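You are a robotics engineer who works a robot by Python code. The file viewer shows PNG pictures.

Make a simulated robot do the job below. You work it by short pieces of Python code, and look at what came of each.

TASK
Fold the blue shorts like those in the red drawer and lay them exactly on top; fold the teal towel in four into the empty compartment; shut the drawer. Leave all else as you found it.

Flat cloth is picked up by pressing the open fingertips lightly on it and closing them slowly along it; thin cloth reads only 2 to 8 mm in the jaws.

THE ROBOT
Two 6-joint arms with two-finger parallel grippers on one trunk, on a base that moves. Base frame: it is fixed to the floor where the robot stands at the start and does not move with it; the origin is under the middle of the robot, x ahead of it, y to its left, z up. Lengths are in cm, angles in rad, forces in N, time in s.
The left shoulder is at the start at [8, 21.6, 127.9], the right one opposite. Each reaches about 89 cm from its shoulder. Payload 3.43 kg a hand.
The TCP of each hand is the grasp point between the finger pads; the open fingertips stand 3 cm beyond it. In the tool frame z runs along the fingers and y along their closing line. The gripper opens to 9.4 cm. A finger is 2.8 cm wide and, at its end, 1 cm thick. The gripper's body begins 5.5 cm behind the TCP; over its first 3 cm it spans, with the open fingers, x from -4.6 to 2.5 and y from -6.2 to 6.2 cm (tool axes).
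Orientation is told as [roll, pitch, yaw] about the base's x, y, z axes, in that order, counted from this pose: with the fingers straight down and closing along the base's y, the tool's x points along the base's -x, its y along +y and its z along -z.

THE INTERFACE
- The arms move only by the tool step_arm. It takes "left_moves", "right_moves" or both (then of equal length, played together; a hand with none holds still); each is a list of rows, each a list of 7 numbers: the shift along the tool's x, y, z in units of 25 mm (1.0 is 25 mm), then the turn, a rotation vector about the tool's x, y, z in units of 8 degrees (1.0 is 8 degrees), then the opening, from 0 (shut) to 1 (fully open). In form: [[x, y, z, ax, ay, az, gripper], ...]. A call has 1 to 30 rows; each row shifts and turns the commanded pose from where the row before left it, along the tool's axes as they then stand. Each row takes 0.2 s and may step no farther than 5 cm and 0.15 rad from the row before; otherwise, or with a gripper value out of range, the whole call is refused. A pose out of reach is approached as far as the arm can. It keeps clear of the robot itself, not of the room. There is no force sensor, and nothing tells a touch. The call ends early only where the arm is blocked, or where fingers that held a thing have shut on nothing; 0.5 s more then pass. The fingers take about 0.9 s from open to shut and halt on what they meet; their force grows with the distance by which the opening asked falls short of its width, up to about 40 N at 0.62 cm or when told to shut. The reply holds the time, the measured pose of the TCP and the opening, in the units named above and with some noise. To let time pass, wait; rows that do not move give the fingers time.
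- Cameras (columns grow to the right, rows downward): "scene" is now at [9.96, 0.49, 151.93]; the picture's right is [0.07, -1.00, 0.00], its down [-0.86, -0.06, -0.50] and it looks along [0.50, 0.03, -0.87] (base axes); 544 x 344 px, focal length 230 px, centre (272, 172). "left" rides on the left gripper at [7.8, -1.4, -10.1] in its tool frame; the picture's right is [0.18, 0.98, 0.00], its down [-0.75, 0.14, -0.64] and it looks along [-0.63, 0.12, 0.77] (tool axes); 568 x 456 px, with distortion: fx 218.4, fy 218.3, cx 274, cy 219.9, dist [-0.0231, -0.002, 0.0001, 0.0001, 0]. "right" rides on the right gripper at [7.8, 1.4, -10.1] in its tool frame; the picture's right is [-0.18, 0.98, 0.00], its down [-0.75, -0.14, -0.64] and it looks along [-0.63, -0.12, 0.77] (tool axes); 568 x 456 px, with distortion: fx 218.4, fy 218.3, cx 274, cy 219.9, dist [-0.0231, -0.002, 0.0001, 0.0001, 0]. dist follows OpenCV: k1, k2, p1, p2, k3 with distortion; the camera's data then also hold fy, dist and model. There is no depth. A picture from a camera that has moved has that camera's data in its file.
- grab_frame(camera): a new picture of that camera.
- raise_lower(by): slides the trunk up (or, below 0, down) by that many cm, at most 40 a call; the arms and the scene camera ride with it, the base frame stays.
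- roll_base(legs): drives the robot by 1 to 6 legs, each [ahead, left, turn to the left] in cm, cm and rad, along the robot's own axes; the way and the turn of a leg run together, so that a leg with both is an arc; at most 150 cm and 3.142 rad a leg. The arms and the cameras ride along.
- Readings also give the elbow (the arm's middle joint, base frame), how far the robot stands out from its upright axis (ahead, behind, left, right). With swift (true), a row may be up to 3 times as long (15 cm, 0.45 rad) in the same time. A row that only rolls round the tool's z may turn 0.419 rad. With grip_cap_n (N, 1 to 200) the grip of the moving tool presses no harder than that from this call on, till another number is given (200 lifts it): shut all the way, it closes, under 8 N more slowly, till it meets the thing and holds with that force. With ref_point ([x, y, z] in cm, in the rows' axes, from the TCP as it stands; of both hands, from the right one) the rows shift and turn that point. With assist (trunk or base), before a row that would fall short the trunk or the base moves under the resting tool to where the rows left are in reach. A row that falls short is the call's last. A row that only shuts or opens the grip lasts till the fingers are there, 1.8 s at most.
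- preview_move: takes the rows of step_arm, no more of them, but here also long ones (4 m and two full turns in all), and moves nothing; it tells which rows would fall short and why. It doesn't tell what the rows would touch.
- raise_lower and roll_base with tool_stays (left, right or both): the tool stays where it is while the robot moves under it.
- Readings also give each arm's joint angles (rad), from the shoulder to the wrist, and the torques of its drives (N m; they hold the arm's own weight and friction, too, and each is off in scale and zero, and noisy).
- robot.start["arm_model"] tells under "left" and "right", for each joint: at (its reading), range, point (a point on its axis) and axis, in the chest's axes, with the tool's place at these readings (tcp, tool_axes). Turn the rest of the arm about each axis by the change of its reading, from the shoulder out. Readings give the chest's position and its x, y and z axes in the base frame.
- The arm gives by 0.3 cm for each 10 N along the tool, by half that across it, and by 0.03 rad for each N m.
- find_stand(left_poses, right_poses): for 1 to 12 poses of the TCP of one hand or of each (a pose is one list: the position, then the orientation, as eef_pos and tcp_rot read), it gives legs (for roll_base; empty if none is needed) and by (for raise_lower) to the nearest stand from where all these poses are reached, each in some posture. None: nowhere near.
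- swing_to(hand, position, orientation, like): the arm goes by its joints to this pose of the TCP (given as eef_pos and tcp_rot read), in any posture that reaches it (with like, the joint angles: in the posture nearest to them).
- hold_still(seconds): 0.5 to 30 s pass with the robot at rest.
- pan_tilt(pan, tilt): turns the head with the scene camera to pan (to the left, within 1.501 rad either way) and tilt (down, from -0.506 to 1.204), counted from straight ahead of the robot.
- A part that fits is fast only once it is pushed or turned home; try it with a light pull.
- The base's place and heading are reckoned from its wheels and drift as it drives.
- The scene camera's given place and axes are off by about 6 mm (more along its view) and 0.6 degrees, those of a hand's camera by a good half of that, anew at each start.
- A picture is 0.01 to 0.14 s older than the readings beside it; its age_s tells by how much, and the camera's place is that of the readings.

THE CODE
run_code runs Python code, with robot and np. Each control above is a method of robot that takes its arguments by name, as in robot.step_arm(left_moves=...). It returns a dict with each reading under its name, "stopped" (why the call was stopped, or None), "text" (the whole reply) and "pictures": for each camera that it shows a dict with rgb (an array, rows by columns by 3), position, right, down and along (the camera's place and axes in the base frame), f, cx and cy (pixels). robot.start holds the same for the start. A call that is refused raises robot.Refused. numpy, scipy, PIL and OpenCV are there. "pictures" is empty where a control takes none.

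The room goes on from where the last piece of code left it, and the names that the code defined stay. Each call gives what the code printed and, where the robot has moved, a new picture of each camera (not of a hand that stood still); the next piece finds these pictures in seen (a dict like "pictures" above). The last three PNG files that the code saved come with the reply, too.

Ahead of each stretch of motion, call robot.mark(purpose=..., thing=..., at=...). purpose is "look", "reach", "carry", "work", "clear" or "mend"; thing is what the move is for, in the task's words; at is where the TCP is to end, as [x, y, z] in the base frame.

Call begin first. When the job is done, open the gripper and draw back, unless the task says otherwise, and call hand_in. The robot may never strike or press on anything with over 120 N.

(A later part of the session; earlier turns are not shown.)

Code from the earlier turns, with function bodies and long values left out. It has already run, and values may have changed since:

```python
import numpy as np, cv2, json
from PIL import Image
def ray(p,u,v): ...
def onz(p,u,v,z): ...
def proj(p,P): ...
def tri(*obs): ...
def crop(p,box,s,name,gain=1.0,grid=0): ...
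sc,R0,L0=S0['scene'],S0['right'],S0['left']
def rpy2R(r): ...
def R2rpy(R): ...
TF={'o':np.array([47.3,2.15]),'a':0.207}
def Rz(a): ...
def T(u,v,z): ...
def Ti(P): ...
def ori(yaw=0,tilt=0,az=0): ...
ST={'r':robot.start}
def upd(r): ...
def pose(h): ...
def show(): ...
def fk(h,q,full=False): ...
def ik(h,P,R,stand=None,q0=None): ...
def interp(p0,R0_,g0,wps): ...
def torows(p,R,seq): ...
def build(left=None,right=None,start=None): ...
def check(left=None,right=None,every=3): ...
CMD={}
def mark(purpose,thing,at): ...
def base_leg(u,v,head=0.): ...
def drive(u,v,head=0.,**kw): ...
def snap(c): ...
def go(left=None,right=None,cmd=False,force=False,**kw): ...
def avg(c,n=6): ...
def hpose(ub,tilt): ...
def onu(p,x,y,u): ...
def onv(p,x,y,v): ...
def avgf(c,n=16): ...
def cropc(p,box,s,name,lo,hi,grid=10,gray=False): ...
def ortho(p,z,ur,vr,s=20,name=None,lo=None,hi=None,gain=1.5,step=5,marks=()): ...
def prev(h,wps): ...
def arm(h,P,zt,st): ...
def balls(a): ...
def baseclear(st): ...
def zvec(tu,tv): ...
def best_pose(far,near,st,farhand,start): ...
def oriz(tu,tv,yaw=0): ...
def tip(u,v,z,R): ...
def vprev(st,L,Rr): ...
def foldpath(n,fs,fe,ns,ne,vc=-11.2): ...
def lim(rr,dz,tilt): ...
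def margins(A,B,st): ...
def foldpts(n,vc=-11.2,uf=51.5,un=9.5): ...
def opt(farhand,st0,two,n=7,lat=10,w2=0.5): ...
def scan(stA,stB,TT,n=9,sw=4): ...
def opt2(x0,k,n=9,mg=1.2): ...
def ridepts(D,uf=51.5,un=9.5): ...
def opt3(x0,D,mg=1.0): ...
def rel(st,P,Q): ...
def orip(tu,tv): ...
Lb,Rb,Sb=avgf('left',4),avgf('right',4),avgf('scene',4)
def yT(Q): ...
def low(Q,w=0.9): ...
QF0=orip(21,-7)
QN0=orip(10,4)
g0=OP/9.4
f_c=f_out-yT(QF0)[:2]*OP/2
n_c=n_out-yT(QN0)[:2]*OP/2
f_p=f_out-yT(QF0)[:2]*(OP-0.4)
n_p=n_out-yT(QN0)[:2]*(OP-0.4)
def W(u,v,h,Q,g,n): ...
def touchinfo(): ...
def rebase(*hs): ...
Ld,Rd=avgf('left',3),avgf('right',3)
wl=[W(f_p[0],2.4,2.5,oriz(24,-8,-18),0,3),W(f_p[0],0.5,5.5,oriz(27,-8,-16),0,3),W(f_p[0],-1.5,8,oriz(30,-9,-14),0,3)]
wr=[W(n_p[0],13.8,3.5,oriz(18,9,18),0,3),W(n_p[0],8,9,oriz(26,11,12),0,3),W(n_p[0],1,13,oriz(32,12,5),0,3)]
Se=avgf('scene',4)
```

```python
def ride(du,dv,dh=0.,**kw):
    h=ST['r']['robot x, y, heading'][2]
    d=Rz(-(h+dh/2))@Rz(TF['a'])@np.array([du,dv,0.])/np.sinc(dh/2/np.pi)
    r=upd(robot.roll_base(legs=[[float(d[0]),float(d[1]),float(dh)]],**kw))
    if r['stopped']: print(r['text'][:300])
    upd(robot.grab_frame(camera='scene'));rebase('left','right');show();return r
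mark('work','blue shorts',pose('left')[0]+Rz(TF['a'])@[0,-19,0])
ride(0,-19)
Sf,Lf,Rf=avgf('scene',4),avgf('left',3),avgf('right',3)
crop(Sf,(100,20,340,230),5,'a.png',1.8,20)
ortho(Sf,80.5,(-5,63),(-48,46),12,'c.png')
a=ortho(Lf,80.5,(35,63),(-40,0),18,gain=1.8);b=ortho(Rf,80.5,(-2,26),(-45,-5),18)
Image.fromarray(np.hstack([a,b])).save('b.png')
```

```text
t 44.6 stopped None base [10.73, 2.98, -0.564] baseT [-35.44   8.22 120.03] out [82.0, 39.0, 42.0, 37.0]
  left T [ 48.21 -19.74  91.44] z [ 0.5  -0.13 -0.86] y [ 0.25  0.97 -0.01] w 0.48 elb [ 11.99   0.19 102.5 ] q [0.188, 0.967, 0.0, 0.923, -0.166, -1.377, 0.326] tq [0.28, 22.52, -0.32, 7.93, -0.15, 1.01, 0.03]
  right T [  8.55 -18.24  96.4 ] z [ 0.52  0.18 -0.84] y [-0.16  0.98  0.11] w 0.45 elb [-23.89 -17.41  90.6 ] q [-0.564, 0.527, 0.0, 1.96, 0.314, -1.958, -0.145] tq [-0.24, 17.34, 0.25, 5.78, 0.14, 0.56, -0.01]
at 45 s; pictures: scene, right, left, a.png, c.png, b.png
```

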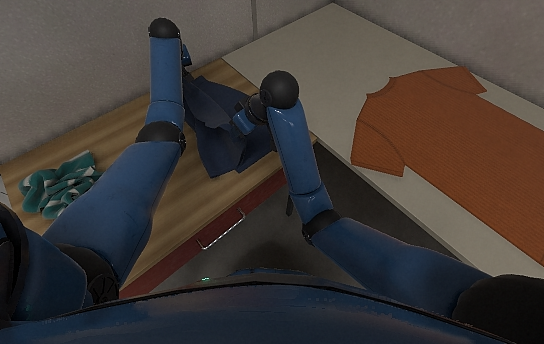

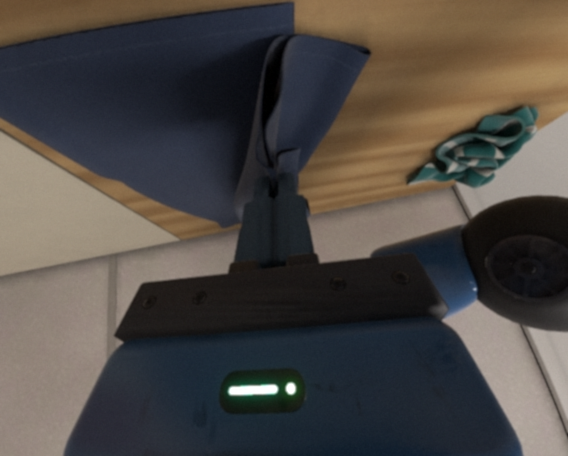

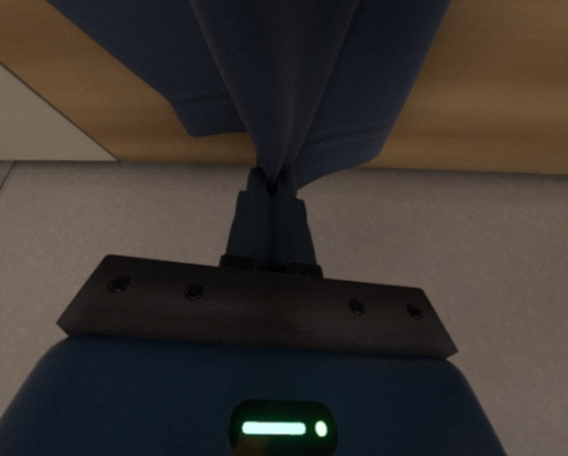

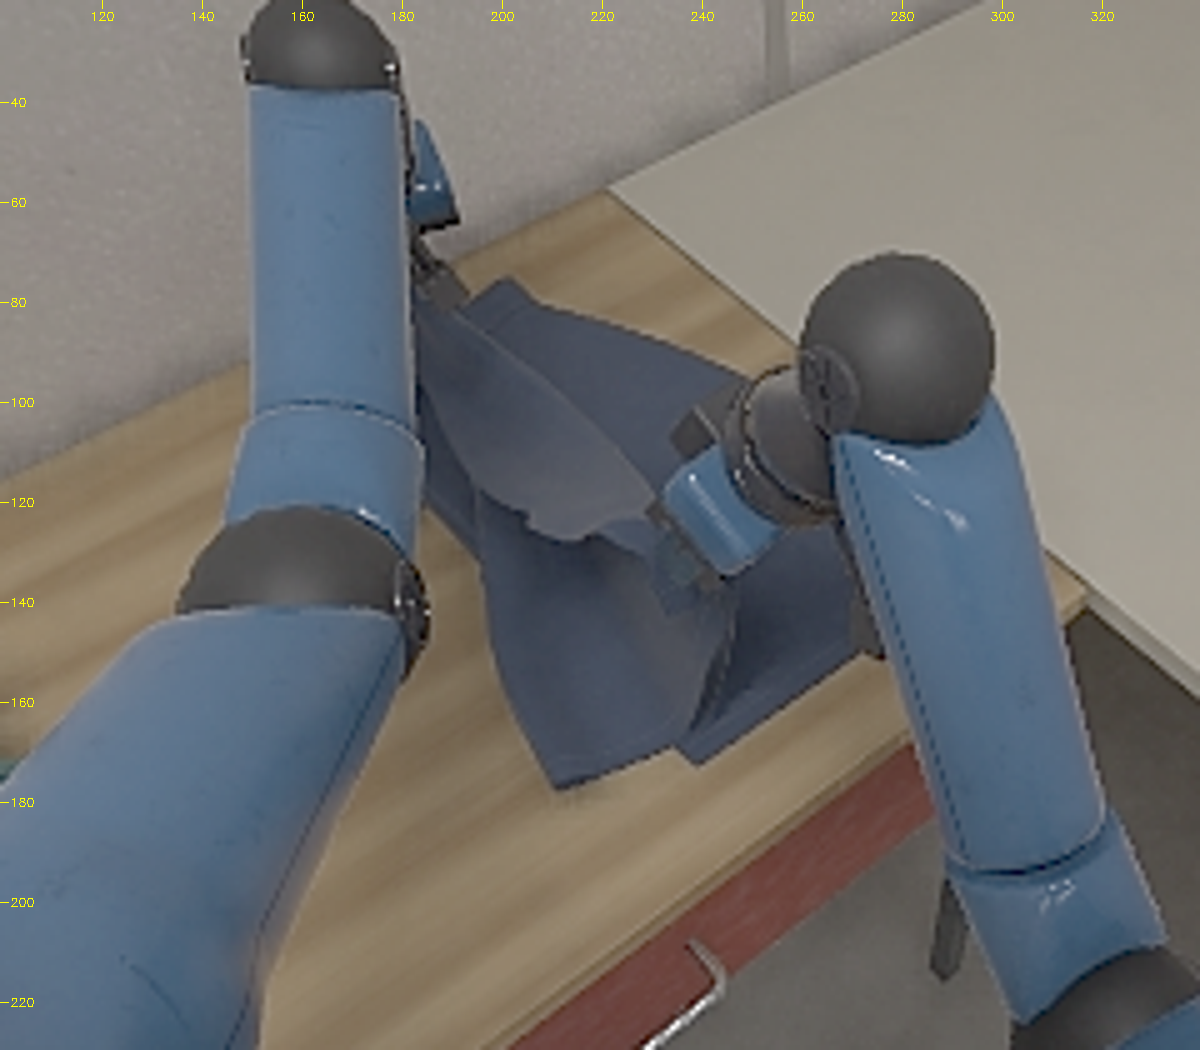

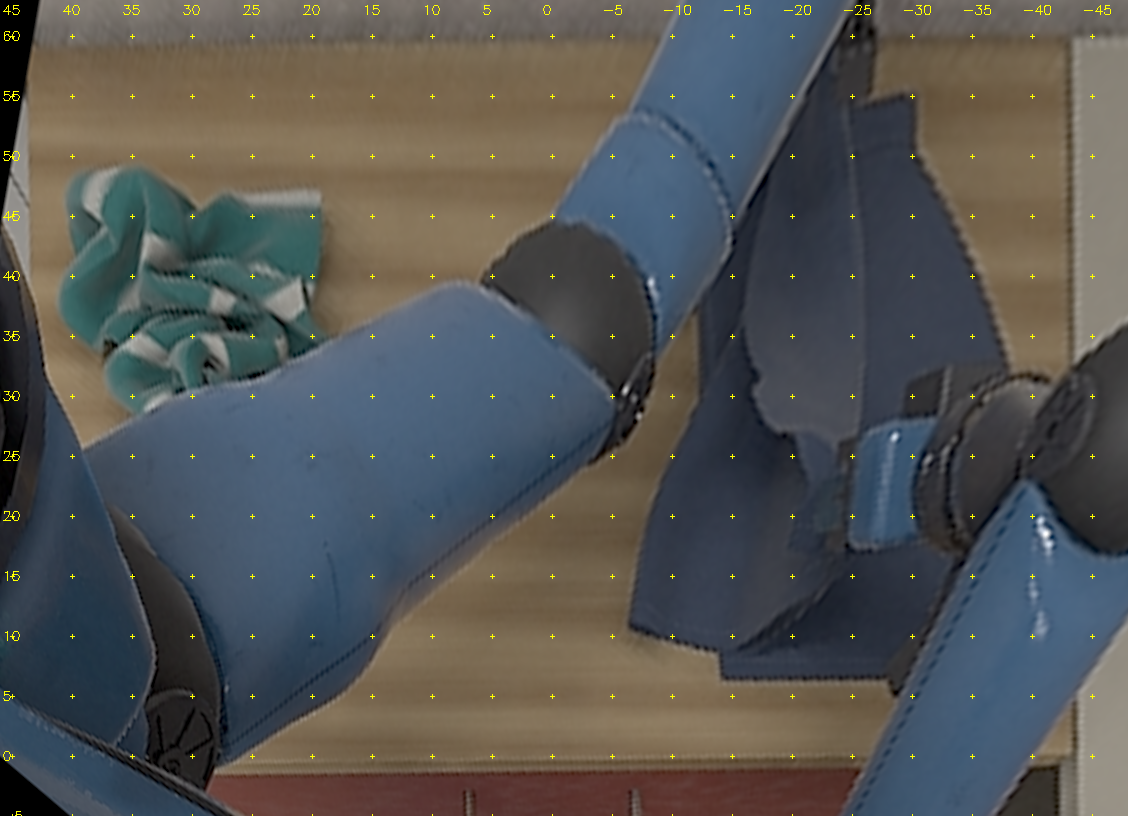

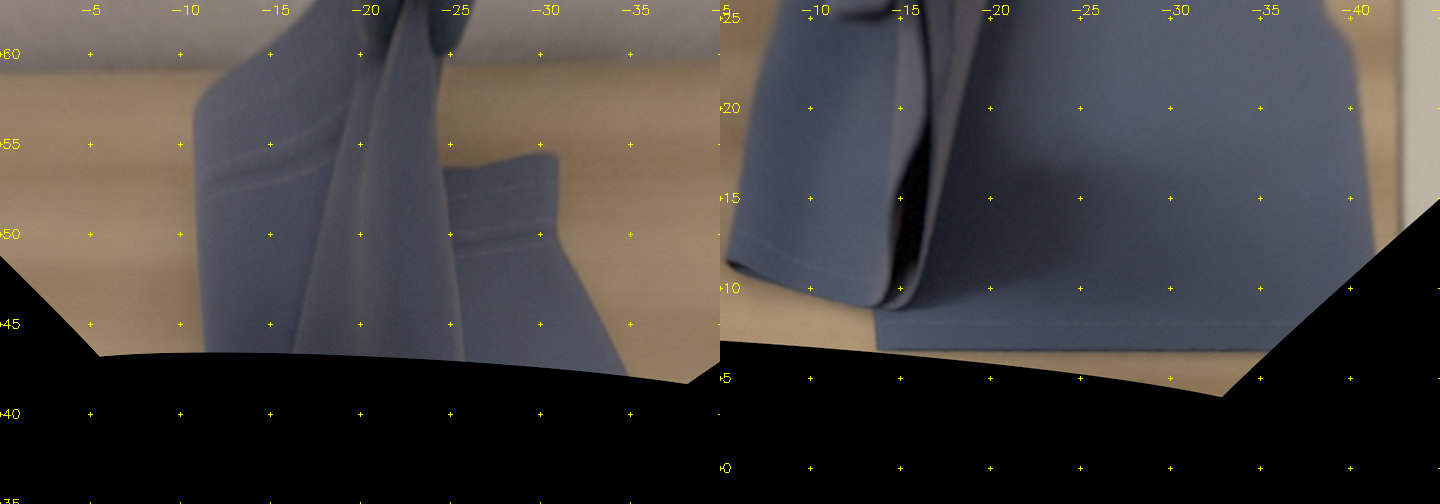

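```python
wl=[W(49.5,-21.5,7,oriz(31,-9,-14),0,3),W(49.4,-23.3,4.5,oriz(33,-8,-12),0,4),W(49.4,-24.4,1.6,oriz(34,-7,-10),0,4)]
wr=[W(9.7,-25,11,oriz(28,18,-3),0,3),W(9.6,-32,6.5,oriz(20,28,-12),0,4),W(9.6,-36,1.8,oriz(12,36,-20),0,4)]
check(left=wl,right=wr)
mark('work','blue shorts',wr[-1][0])
go(left=wl,right=wr,cmd=True)
Sf,Lf,Rf=avgf('scene',4),avgf('left',3),avgf('right',3)
ortho(Sf,80.8,(-5,63),(-48,10),14,'c.png')
a=ortho(Lf,80.8,(35,63),(-40,0),18,gain=1.8);b=ortho(Rf,80.8,(-2,26),(-48,-8),18)
Image.fromarray(np.hstack([a,b])).save('b.png')
```

```text
left rows 11 max step 0.78 max turn 0.012
   2 [ 47.97 -21.1   90.42] err 0.00 q [ 0.17  0.97  0.87 -0.19 -1.32  0.36] elb [ 11.63  -0.3  102.73] wr [ 37.52 -18.34 107.84]
   5 [ 47.83 -22.49  88.53] err 0.00 q [ 0.14  0.98  0.79 -0.23 -1.24  0.43] elb [ 11.26  -1.09 103.04] wr [ 36.9  -20.   105.69]
   8 [ 47.75 -23.52  86.44] err 0.00 q [ 0.12  1.    0.67 -0.28 -1.15  0.51] elb [ 11.17  -1.81 103.74] wr [ 36.52 -21.29 103.44]
   10 [ 47.73 -24.1   84.98] err 0.00 q [ 0.11  1.03  0.57 -0.31 -1.08  0.56] elb [ 11.29  -2.35 104.61] wr [ 36.34 -22.03 101.9 ]
right rows 11 max step 2.62 max turn 0.085
   2 [  8.35 -25.83  94.36] err 0.00 q [-0.37  0.57  1.79  0.49 -1.97 -0.14] elb [-23.82 -21.76  91.69] wr [ -0.9  -31.48 111.76]
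   5 [  8.6  -31.46  90.82] err 0.00 q [-0.25  0.66  1.5   0.6  -1.97 -0.13] elb [-23.05 -25.45  93.75] wr [  1.61 -39.73 108.23]
   8 [  8.89 -35.54  87.14] err 0.00 q [-0.18  0.77  1.14  0.64 -1.95 -0.11] elb [-21.67 -28.55  96.78] wr [  4.09 -46.04 104.08]
   10 [  9.09 -37.74  84.64] err 0.00 q [-0.14  0.89  0.82  0.64 -1.89 -0.11] elb [-20.2  -30.78 100.13] wr [  5.62 -49.62 100.99]
every row is in reach
t 48.5 stopped None base [11.05, 2.85, -0.569] baseT [-35.43   7.97 120.03] out [85.0, 39.0, 39.0, 37.0]
  left T [ 47.72 -24.21  84.92] z [ 0.55 -0.1  -0.83] y [ 0.18  0.98 -0.  ] w 0.5 elb [ 11.22  -2.51 104.4 ] q [0.112, 1.025, 0.0, 0.585, -0.298, -1.084, 0.557] tq [1.79, 22.56, -0.3, 7.59, -0.47, 0.76, -0.01]
  right T [  9.14 -37.93  84.51] z [ 0.17  0.58 -0.8 ] y [0.3  0.74 0.6 ] w 0.45 elb [-20.19 -30.96 100.1 ] q [-0.145, 0.89, 0.0, 0.82, 0.642, -1.89, -0.112] tq [0.68, 22.62, 0.26, 6.79, 0.39, -0.44, 0.03]
at 48 s; pictures: scene, right, left, c.png, b.png
```

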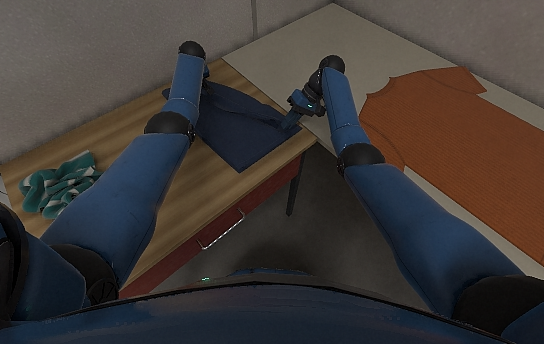

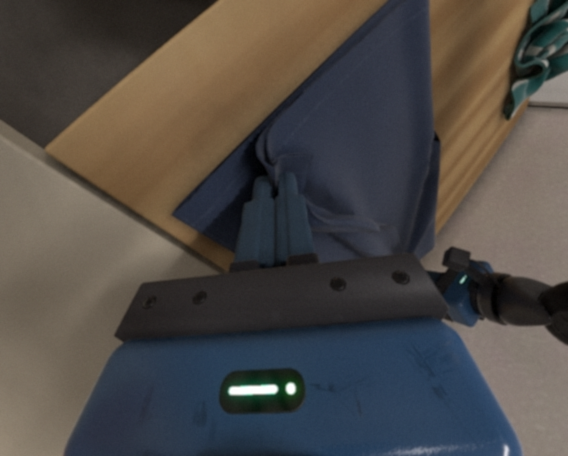

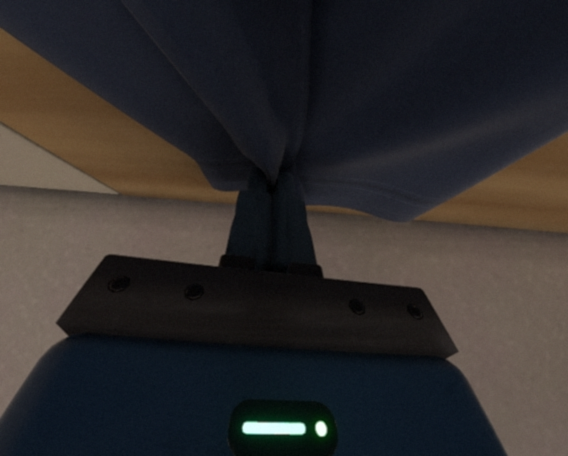

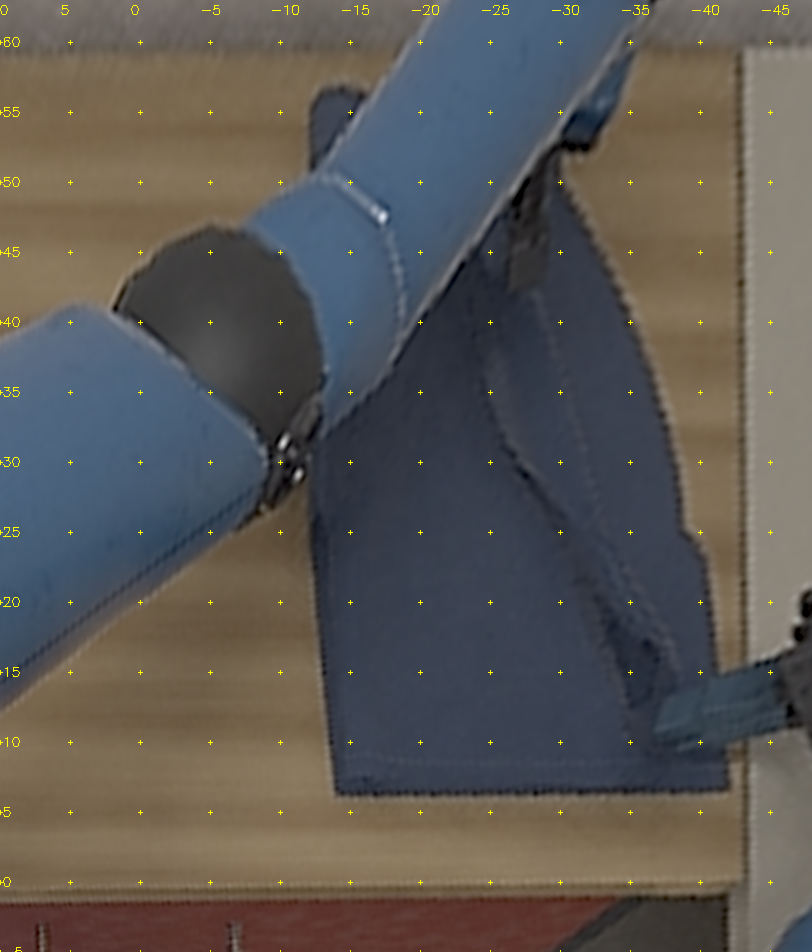

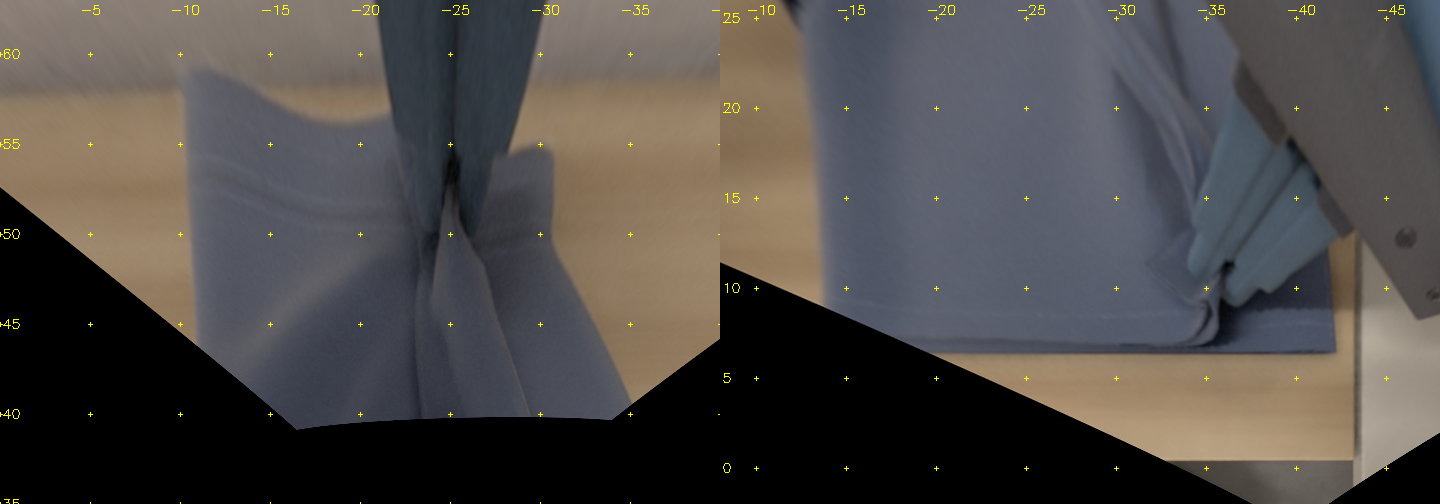

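```python
wl=[W(49.4,-25.0,1.6,oriz(35,-8,-10),0.2,2),W(48.8,-29.5,1.3,oriz(39,-15,-14),0.22,4),W(46,-30,6,oriz(42,-18,-14),0.45,3)]
wr=[W(9.5,-36.8,1.9,oriz(13,28,-18),0.2,2),W(8.2,-42.5,1.4,oriz(16,14,-15),0.22,4),W(7,-44,7,oriz(22,5,-15),0.45,3)]
check(left=wl,right=wr)
mark('clear','blue shorts',wr[-1][0])
go(left=wl,right=wr,cmd=True)
Sf,Lf,Rf=avgf('scene',4),avgf('left',3),avgf('right',3)
ortho(Sf,80.8,(-5,63),(-48,10),14,'c.png')
crop(Rf,(100,0,500,300),3.3,'b.png',1.5,20)
```

```text
left rows 9 max step 1.82 max turn 0.032
   2 [ 47.51 -25.71  84.86] err 0.00 q [ 0.09  1.02  0.57 -0.31 -1.02  0.57] elb [ 10.85  -2.87 104.23] wr [ 35.57 -22.92 101.29]
   5 [ 46.95 -28.89  84.57] err 0.00 q [ 0.06  1.05  0.48 -0.33 -0.89  0.58] elb [ 10.5   -4.03 105.26] wr [ 34.33 -24.71 100.16]
   8 [ 44.05 -29.3   89.19] err 0.00 q [ 0.02  0.88  0.94 -0.31 -1.11  0.51] elb [ 7.53 -2.88 99.85] wr [ 30.72 -24.49 104.  ]
right rows 9 max step 1.99 max turn 0.084
   2 [  8.52 -39.43  84.91] err 0.00 q [-0.16  0.8   1.07  0.5  -1.89 -0.18] elb [-21.55 -29.54  97.38] wr [  4.11 -47.74 103.12]
   5 [  7.4  -43.2   84.79] err 0.00 q [-0.13  0.75  1.19  0.37 -1.84 -0.3 ] elb [-22.89 -29.43  96.01] wr [  1.91 -47.98 103.95]
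   8 [  5.88 -44.24  90.48] err 0.00 q [-0.12  0.69  1.48  0.31 -1.9  -0.28] elb [-24.22 -28.76  94.44] wr [ -1.77 -45.9  109.43]
every row is in reach
t 51.3 stopped None base [11.05, 2.85, -0.569] baseT [-35.42   7.96 120.03] out [87.0, 39.0, 38.0, 37.0]
  left T [ 44.12 -29.38  89.11] z [ 0.65 -0.24 -0.72] y [ 0.29  0.96 -0.05] w 4.2 elb [ 7.57 -2.87 99.9 ] q [0.024, 0.881, 0.0, 0.932, -0.305, -1.108, 0.511] tq [0.52, 22.17, -0.1, 7.69, -0.34, 0.96, 0.02]
  right T [  5.97 -44.28  90.43] z [ 0.37  0.08 -0.92] y [0.19 0.97 0.17] w 4.26 elb [-24.23 -28.78  94.5 ] q [-0.122, 0.691, 0.0, 1.48, 0.316, -1.895, -0.283] tq [-0.21, 20.59, 0.16, 6.51, 0.24, 0.31, 0.04]
at 51 s; pictures: scene, right, left, c.png, b.png
```

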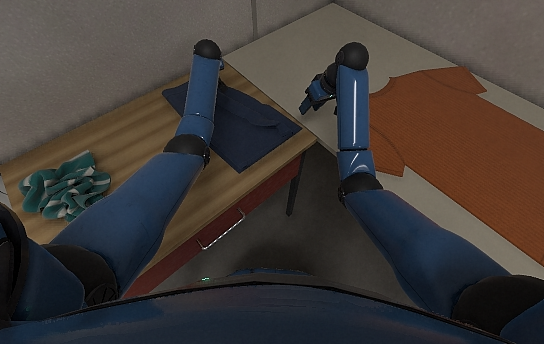

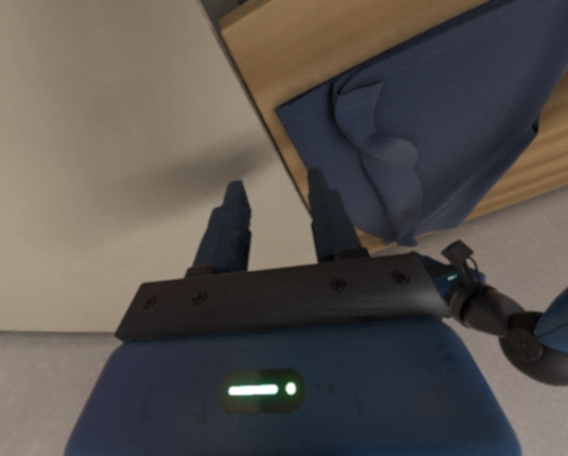

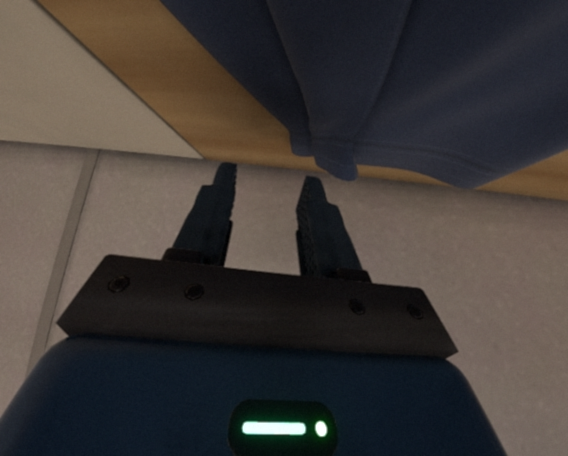

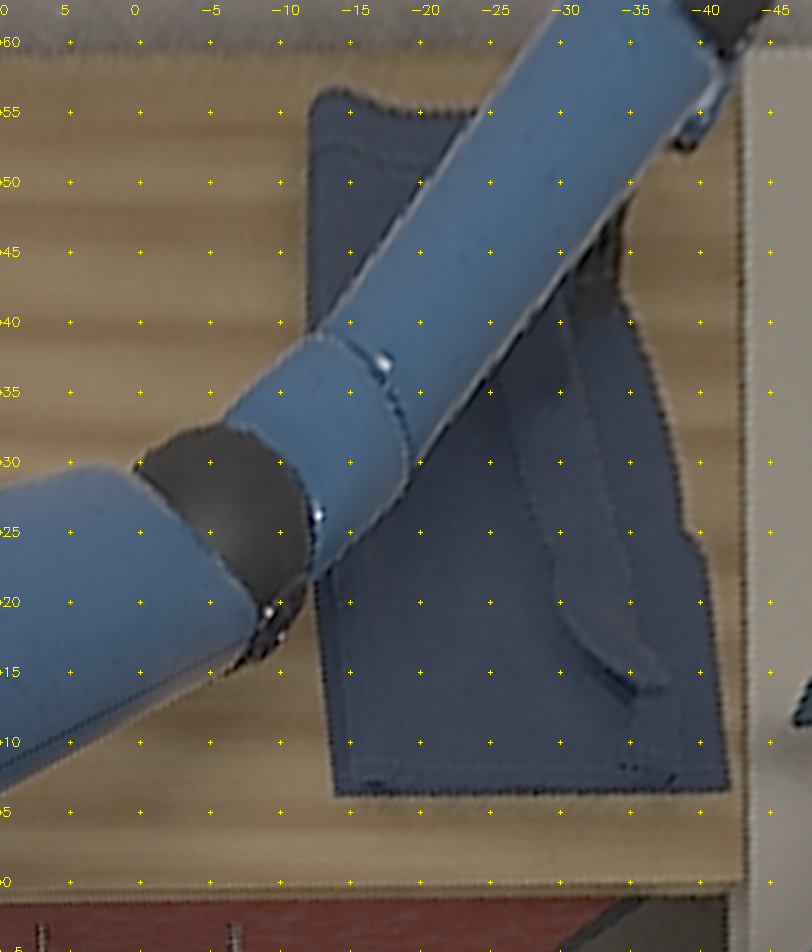

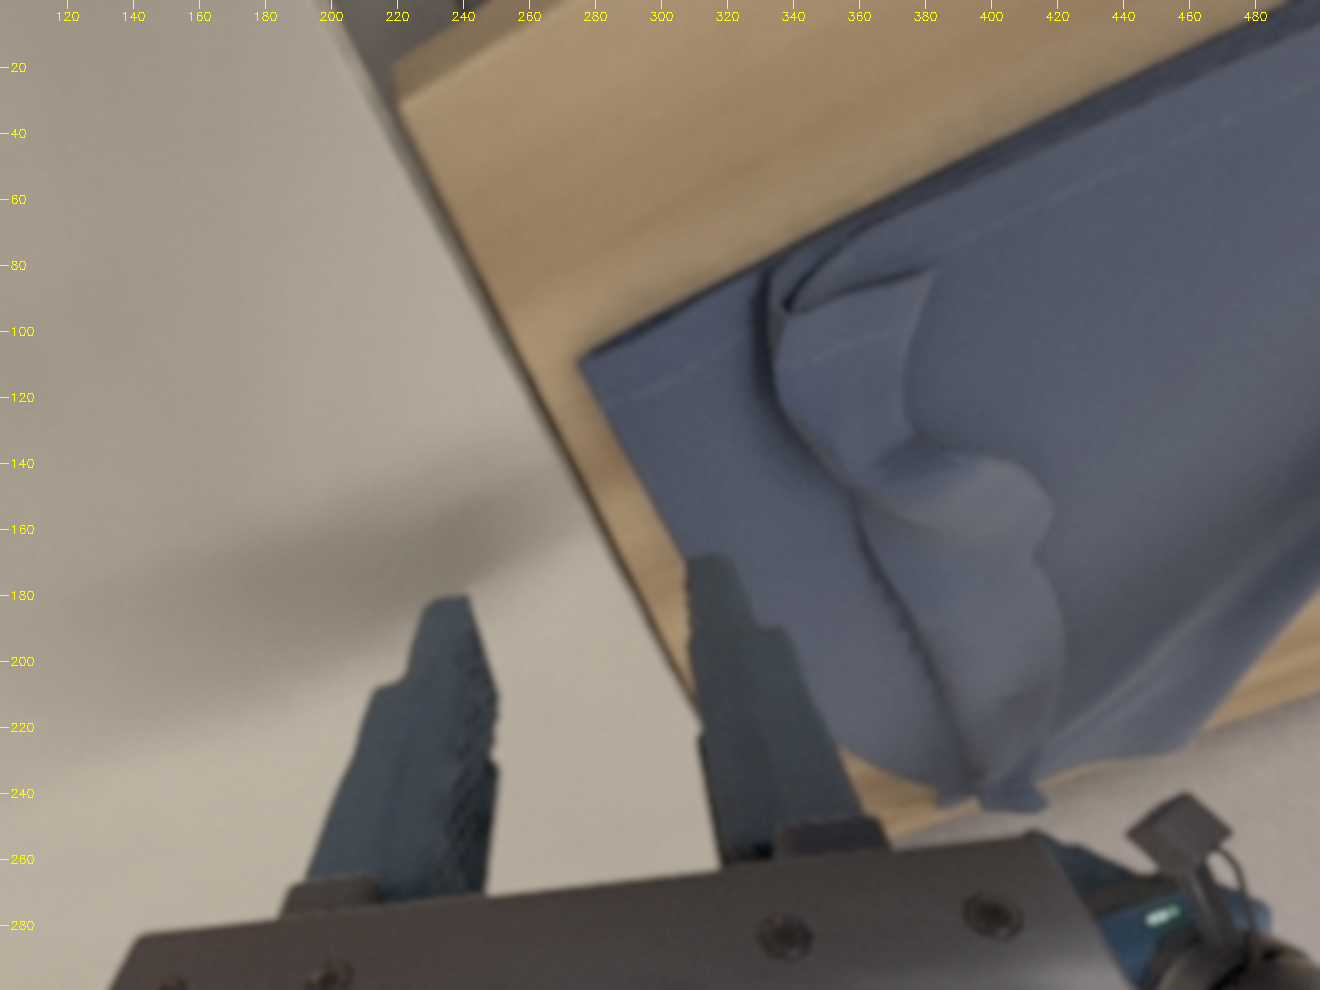

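```python
a=ortho(Lf,81.3,(28,60),(-45,-8),18,lo=10,hi=80);b=ortho(Rf,81.3,(2,34),(-45,-8),18,lo=30,hi=130)
Image.fromarray(np.hstack([a,b])).save('b.png')
def low(Q,w=1.4): return w*abs(Q[2,0])
def lean(t,az,flip=False):
    """lean t deg toward azimuth az, closing axis horizontal; camera on the trailing side"""
    return ori(az+(180 if flip else 0),t,az)
Z=80.0
QL=lean(28,-75);QR=lean(25,-75)
dw=np.array([np.cos(np.radians(-75)),np.sin(np.radians(-75))])
l0=np.array([33.5,-21]);r0=np.array([12.6,-27.8])
wl=[W(*(l0+[1,-1]),5,QL,1,8),W(*l0,0.8,QL,1,3),W(*(l0+19*dw),0.8,QL,1,10),W(*(l0+20*dw+[-3,0]),7,lean(36,-65),1,3)]
wr=[W(*(r0+[0,-1]),5,QR,1,8),W(*r0,0.8,QR,1,3),W(*(r0+17*dw),0.8,QR,1,10),W(*(r0+18*dw+[-4,0]),7,lean(30,-55),1,3)]
check(left=wl,right=wr)
```

```text
left rows 24 max step 2.31 max turn 0.132
   2 [ 40.38 -26.1   88.81] err 0.00 q [ 0.1   0.74  1.24 -0.   -1.31  0.  ] elb [ 6.51  0.91 95.66] wr [ 30.44 -18.18 104.89]
   5 [ 36.63 -22.82  88.51] err 0.00 q [ 0.17  0.68  1.38  0.22 -1.55 -0.4 ] elb [ 6.5   3.32 94.14] wr [ 31.05 -13.47 105.87]
   8 [ 33.8  -20.31  86.91] err 0.00 q [ 0.21  0.64  1.43  0.33 -1.69 -0.65] elb [ 6.16  4.75 93.13] wr [ 31.31 -11.01 105.01]
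   11 [ 33.63 -21.47  84.11] err 0.00 q [ 0.19  0.62  1.36  0.32 -1.61 -0.66] elb [ 5.58  4.55 92.79] wr [ 31.14 -12.18 102.21]
   14 [ 35.1  -26.98  84.11] err 0.00 q [ 0.13  0.76  1.11  0.3  -1.48 -0.63] elb [ 7.48  1.18 96.34] wr [ 32.61 -17.69 102.21]
   17 [ 36.58 -32.49  84.11] err 0.00 q [ 0.08  0.95  0.74  0.28 -1.29 -0.63] elb [  9.62  -2.62 102.1 ] wr [ 34.09 -23.19 102.21]
   19 [ 37.56 -36.16  84.11] err 0.59 q [ 0.04  1.21  0.22  0.3  -1.01 -0.68] elb [ 11.49  -5.74 110.54] wr [ 34.43 -26.39 102.19]
   20 [ 38.05 -37.99  84.11] err 1.81 q [ 0.02  1.2   0.22  0.29 -0.96 -0.66] elb [ 11.08  -6.19 110.51] wr [ 33.65 -27.23 102.15]
   23 [ 34.93 -38.72  90.25] err 0.00 q [-0.02  0.97  0.85  0.21 -1.22 -0.35] elb [  7.71  -5.12 102.64] wr [ 29.84 -27.8  106.84]
right rows 24 max step 2.53 max turn 0.142
   2 [  8.33 -38.02  89.64] err 0.00 q [-0.33  0.61  1.62  0.03 -1.85  0.2 ] elb [-23.45 -23.34  92.39] wr [  1.32 -35.29 108.7 ]
   5 [ 10.7  -31.75  88.84] err 0.00 q [-0.54  0.62  1.55 -0.27 -1.86  0.68] elb [-21.38 -18.64  92.71] wr [  6.08 -25.22 107.71]
   8 [ 12.27 -27.24  86.91] err 0.00 q [-0.67  0.67  1.39 -0.42 -1.87  1.04] elb [-19.6  -15.72  93.88] wr [ 10.03 -18.87 105.49]
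   11 [ 12.71 -28.22  84.11] err 0.00 q [-0.65  0.66  1.32 -0.41 -1.78  1.06] elb [-19.95 -16.1   93.58] wr [ 10.47 -19.85 102.69]
   14 [ 14.03 -33.14  84.11] err 0.00 q [-0.57  0.72  1.2  -0.39 -1.7   1.01] elb [-18.66 -18.46  95.26] wr [ 11.79 -24.77 102.69]
   17 [ 15.35 -38.07  84.11] err 0.00 q [-0.49  0.81  1.04 -0.37 -1.61  0.97] elb [-17.23 -20.97  97.6 ] wr [ 13.11 -29.7  102.69]
   20 [ 16.67 -43.    84.11] err 0.00 q [-0.42  0.92  0.82 -0.35 -1.48  0.95] elb [-15.57 -23.69 101.09] wr [ 14.43 -34.63 102.69]
   23 [ 12.4  -43.96  90.3 ] err 0.00 q [-0.36  0.72  1.38 -0.26 -1.64  0.47] elb [-20.33 -23.78  95.29] wr [  6.52 -35.56 108.05]
left hand would fall short: row 20, 21 (row 20: the arm is stretched; short by 0.9 cm and 0.0 rad; another posture of the arm reaches the last pose; with assist the robot looks for a place from which the rows are in reach)
at 51 s; pictures: scene, b.png
```

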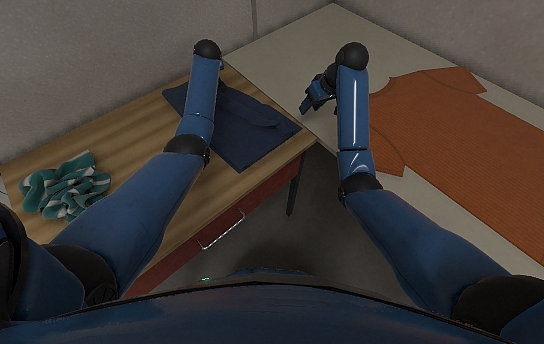

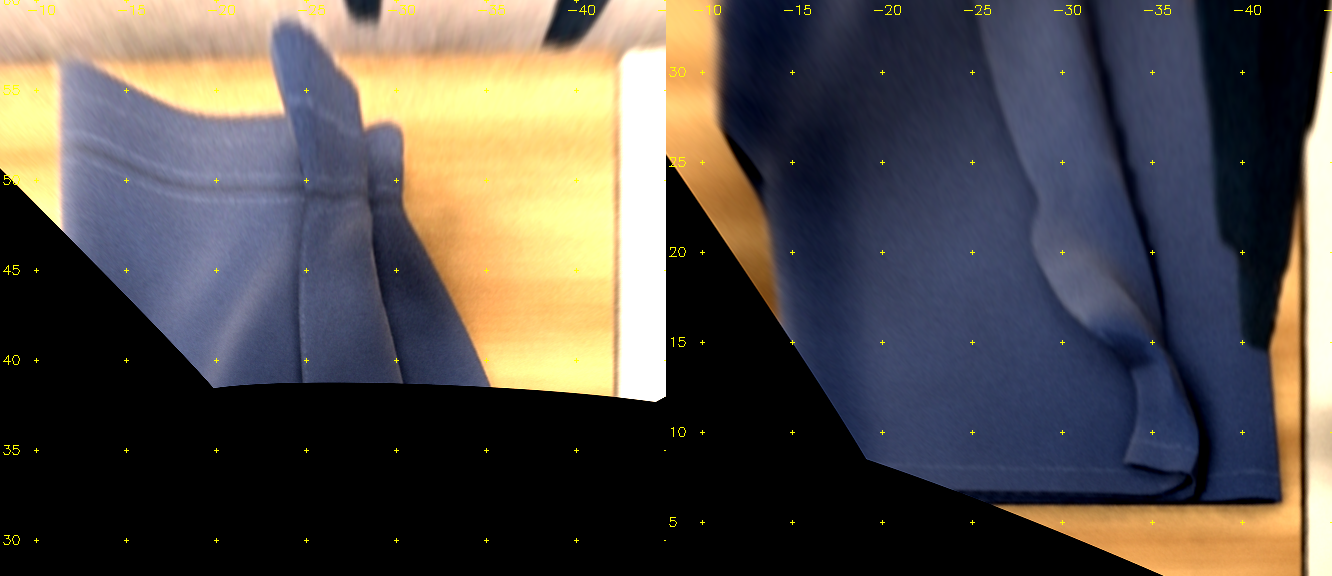

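```python
l0=np.array([33.5,-21.5]);r0=np.array([12.6,-28.0])
wl=[W(*(l0+[1,-1]),5,QL,1,8),W(*l0,0.8,QL,1,3),W(*(l0+17*dw),0.8,lean(38,-75),1,11),W(*(l0+18*dw+[-4,0]),7,lean(38,-65),1,3)]
wr=[W(*(r0+[0,-1]),5,QR,1,8),W(*r0,0.8,QR,1,3),W(*(r0+17*dw),0.8,QR,1,11),W(*(r0+18*dw+[-4,0]),7,lean(30,-55),1,3)]
mark('mend','blue shorts',wl[2][0])
go(left=wl,right=wr,cmd=True)
Sf,Lf,Rf=avgf('scene',4),avgf('left',3),avgf('right',3)
ortho(Sf,80.8,(-5,63),(-48,10),14,'c.png')
crop(Rf,(0,0,568,300),2.6,'b.png',1.5,20)
crop(Lf,(0,0,568,300),2.6,'a.png',1.8,20)
```

```text
t 56.9 stopped None base [11.05, 2.85, -0.569] baseT [-35.39   7.98 120.02] out [86.0, 39.0, 38.0, 37.0]
  left T [ 33.37 -37.24  90.14] z [ 0.26 -0.56 -0.79] y [0.91 0.42 0.  ] w 9.38 elb [ 6.19 -3.6  99.1 ] q [-0.023, 0.857, 0.0, 1.058, 0.211, -1.285, -0.332] tq [0.45, 21.84, 0.12, 7.19, 0.26, 0.96, -0.01]
  right T [ 12.52 -44.12  90.26] z [ 0.29 -0.41 -0.87] y [0.82 0.57 0.  ] w 9.41 elb [-20.24 -23.9   95.4 ] q [-0.358, 0.726, 0.0, 1.368, -0.26, -1.632, 0.466] tq [0.4, 21.47, 0.04, 7.03, -0.18, 0.57, -0.04]
at 57 s; pictures: scene, right, left, c.png, b.png, a.png
```

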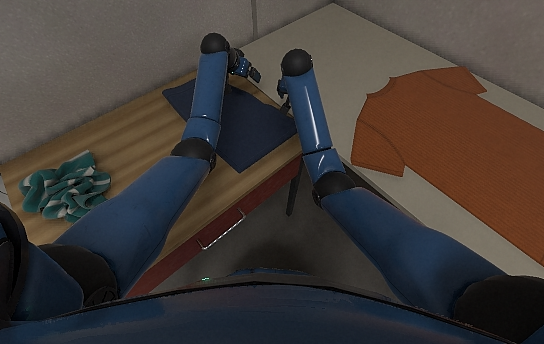

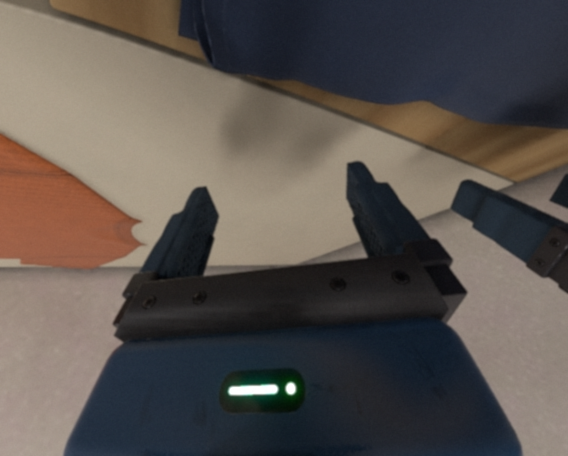

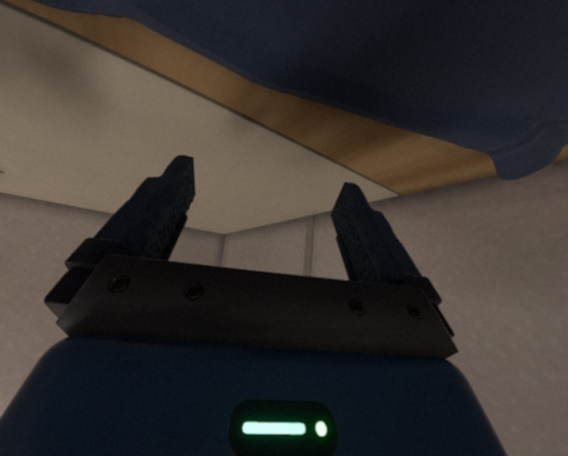

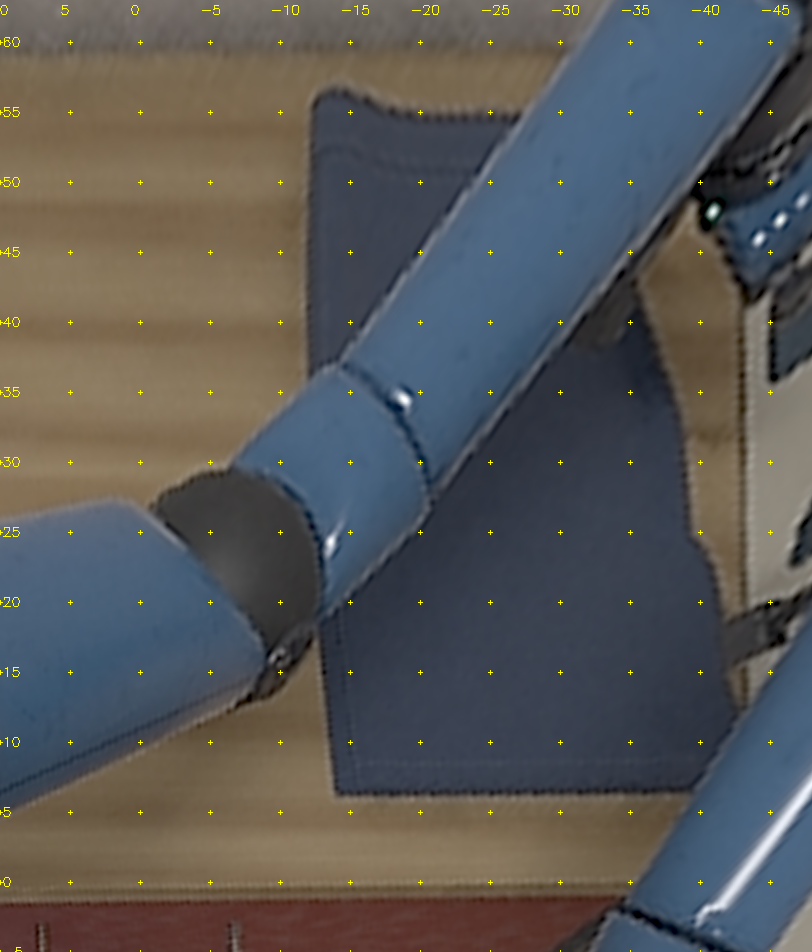

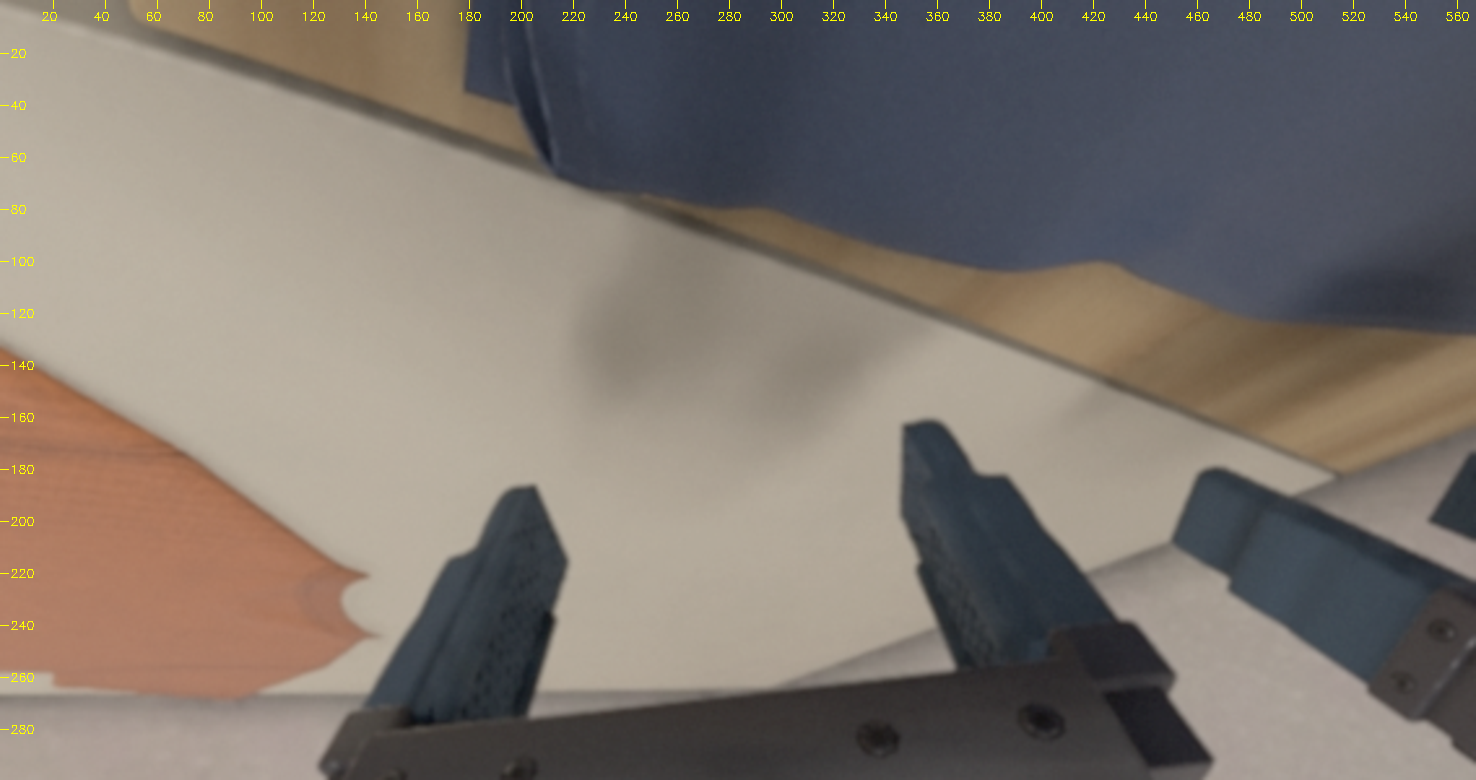

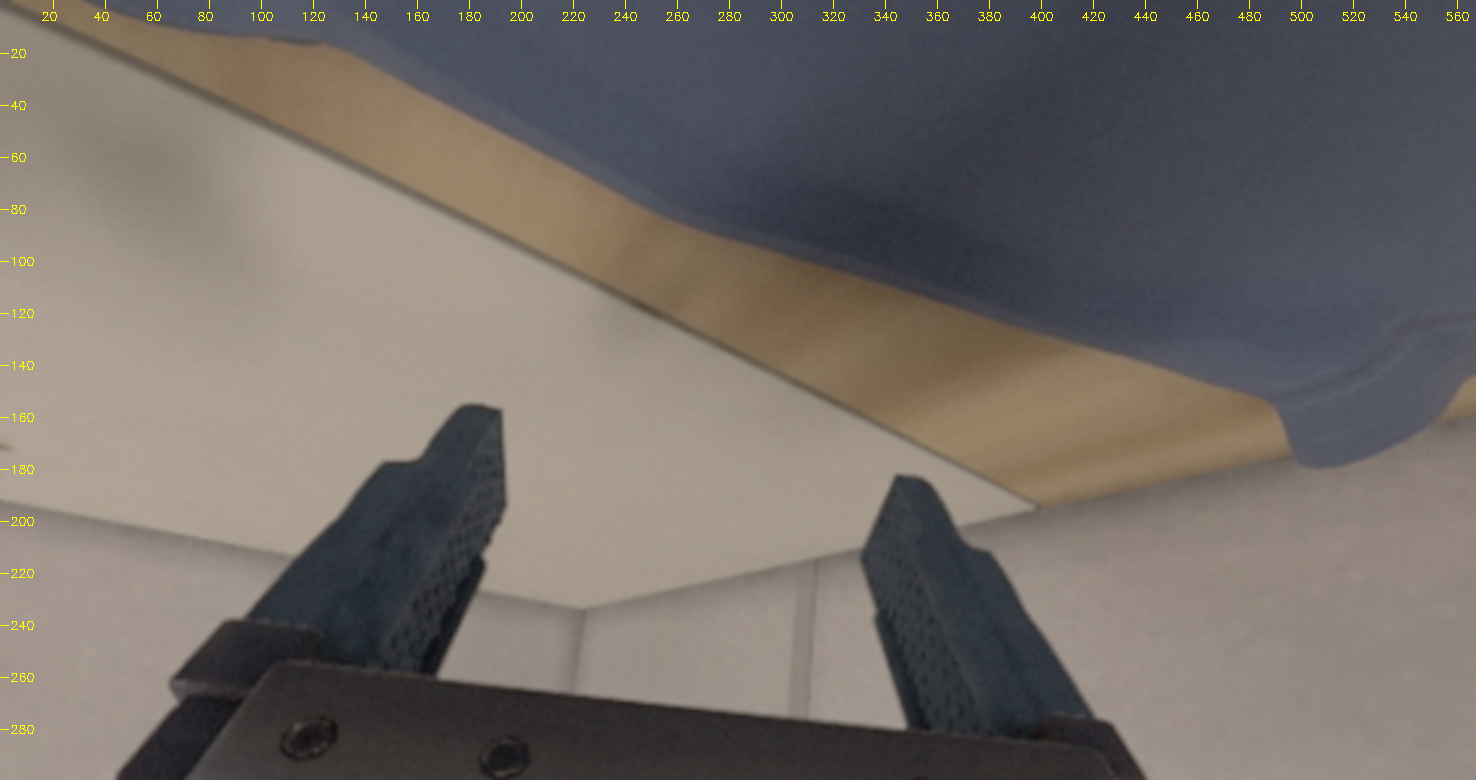

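```python
crop(Sb,(380,130,544,344),4.5,'a.png',2.0,20)
print('leg?',Ti(onz(Sb,519,243,0)),Ti(onz(Sb,515,237,0)),'side edge',Ti(onz(Sb,544,248,80.3)),Ti(onz(Sb,450,172,80.3)))
print('R0 bar',[Ti(onz(R0,*q,0)) for q in[(140,265),(0,135)]])
def mm(st,Lp,Rp,tl=(0,0),tr=(0,0)):
    st=(*st[:3],np.radians(st[3]));zl,zr=zvec(*tl),zvec(*tr)
    A=arm('left',np.array(Lp)-3*zl,zl,st);B=arm('right',np.array(Rp)-3*zr,zr,st)
    m=margins(A,B,st);return {k:round(float(x),1) for k,x in m.items() if x<3},A['E'].round(0),B['E'].round(0)
for st in[(-47,-22,112,0),(-47,-22,108,0),(-45,-22,112,0),(-45,-22,116,-3)]:
    print(st,mm(st,(28.5,-15.5,80.4),(28.5,-35,80.4),(0,-6),(0,4)))
for st in[(-60,-18,140,0),(-60,-18,150,0),(-66,-18,140,0)]:
    print(st,'top',mm(st,(-1.5,-7.3,93),(-1.5,-26.8,93),(15,0),(15,0)))
    print(st,'end',mm(st,(-24,-7.3,67.5),(-24,-26.8,67.5),(-8,0),(-8,0)))
```

```text
leg? [-101.96 -116.27    0.  ] [ -98.84 -118.24    0.  ] side edge [-65.82 -43.88  80.3 ] [-37.38 -46.86  80.3 ]
R0 bar [array([  52.3 , -129.49,    0.  ]), array([ -36.28, -122.49,    0.  ])]
(-47, -22, 112, 0) ({'Lreach': -1.6, 'Rreach': -0.8}, array([ -3.,  -7., 107.]), array([ -3., -40., 107.]))
(-47, -22, 108, 0) ({'Lreach': -1.2, 'Rreach': -0.4}, array([ -3.,  -7., 106.]), array([ -3., -40., 102.]))
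(-45, -22, 112, 0) ({'Lreach': 0.4, 'Rreach': 1.2}, array([ -3.,  -7., 101.]), array([ -3., -40., 100.]))
(-45, -22, 116, -3) ({'Lreach': 0.9, 'Rreach': -0.6}, array([ -3.,  -7., 102.]), array([ -3., -40., 107.]))
(-60, -18, 140, 0) top ({}, array([-37.,  -0., 107.]), array([-37., -35., 107.]))
(-60, -18, 140, 0) end ({}, array([-48.,   2., 104.]), array([-48., -38., 104.]))
(-60, -18, 150, 0) top ({}, array([-39.,   0., 116.]), array([-38., -36., 116.]))
(-60, -18, 150, 0) end ({'Lreach': -0.3, 'Rreach': -0.6}, array([-39.,  -1., 116.]), array([-37., -34., 117.]))
(-66, -18, 140, 0) top ({}, array([-38.,  -1., 110.]), array([-38., -35., 110.]))
(-66, -18, 140, 0) end ({}, array([-48.,   1., 105.]), array([-48., -36., 105.]))
at 57 s; pictures: a.png
```

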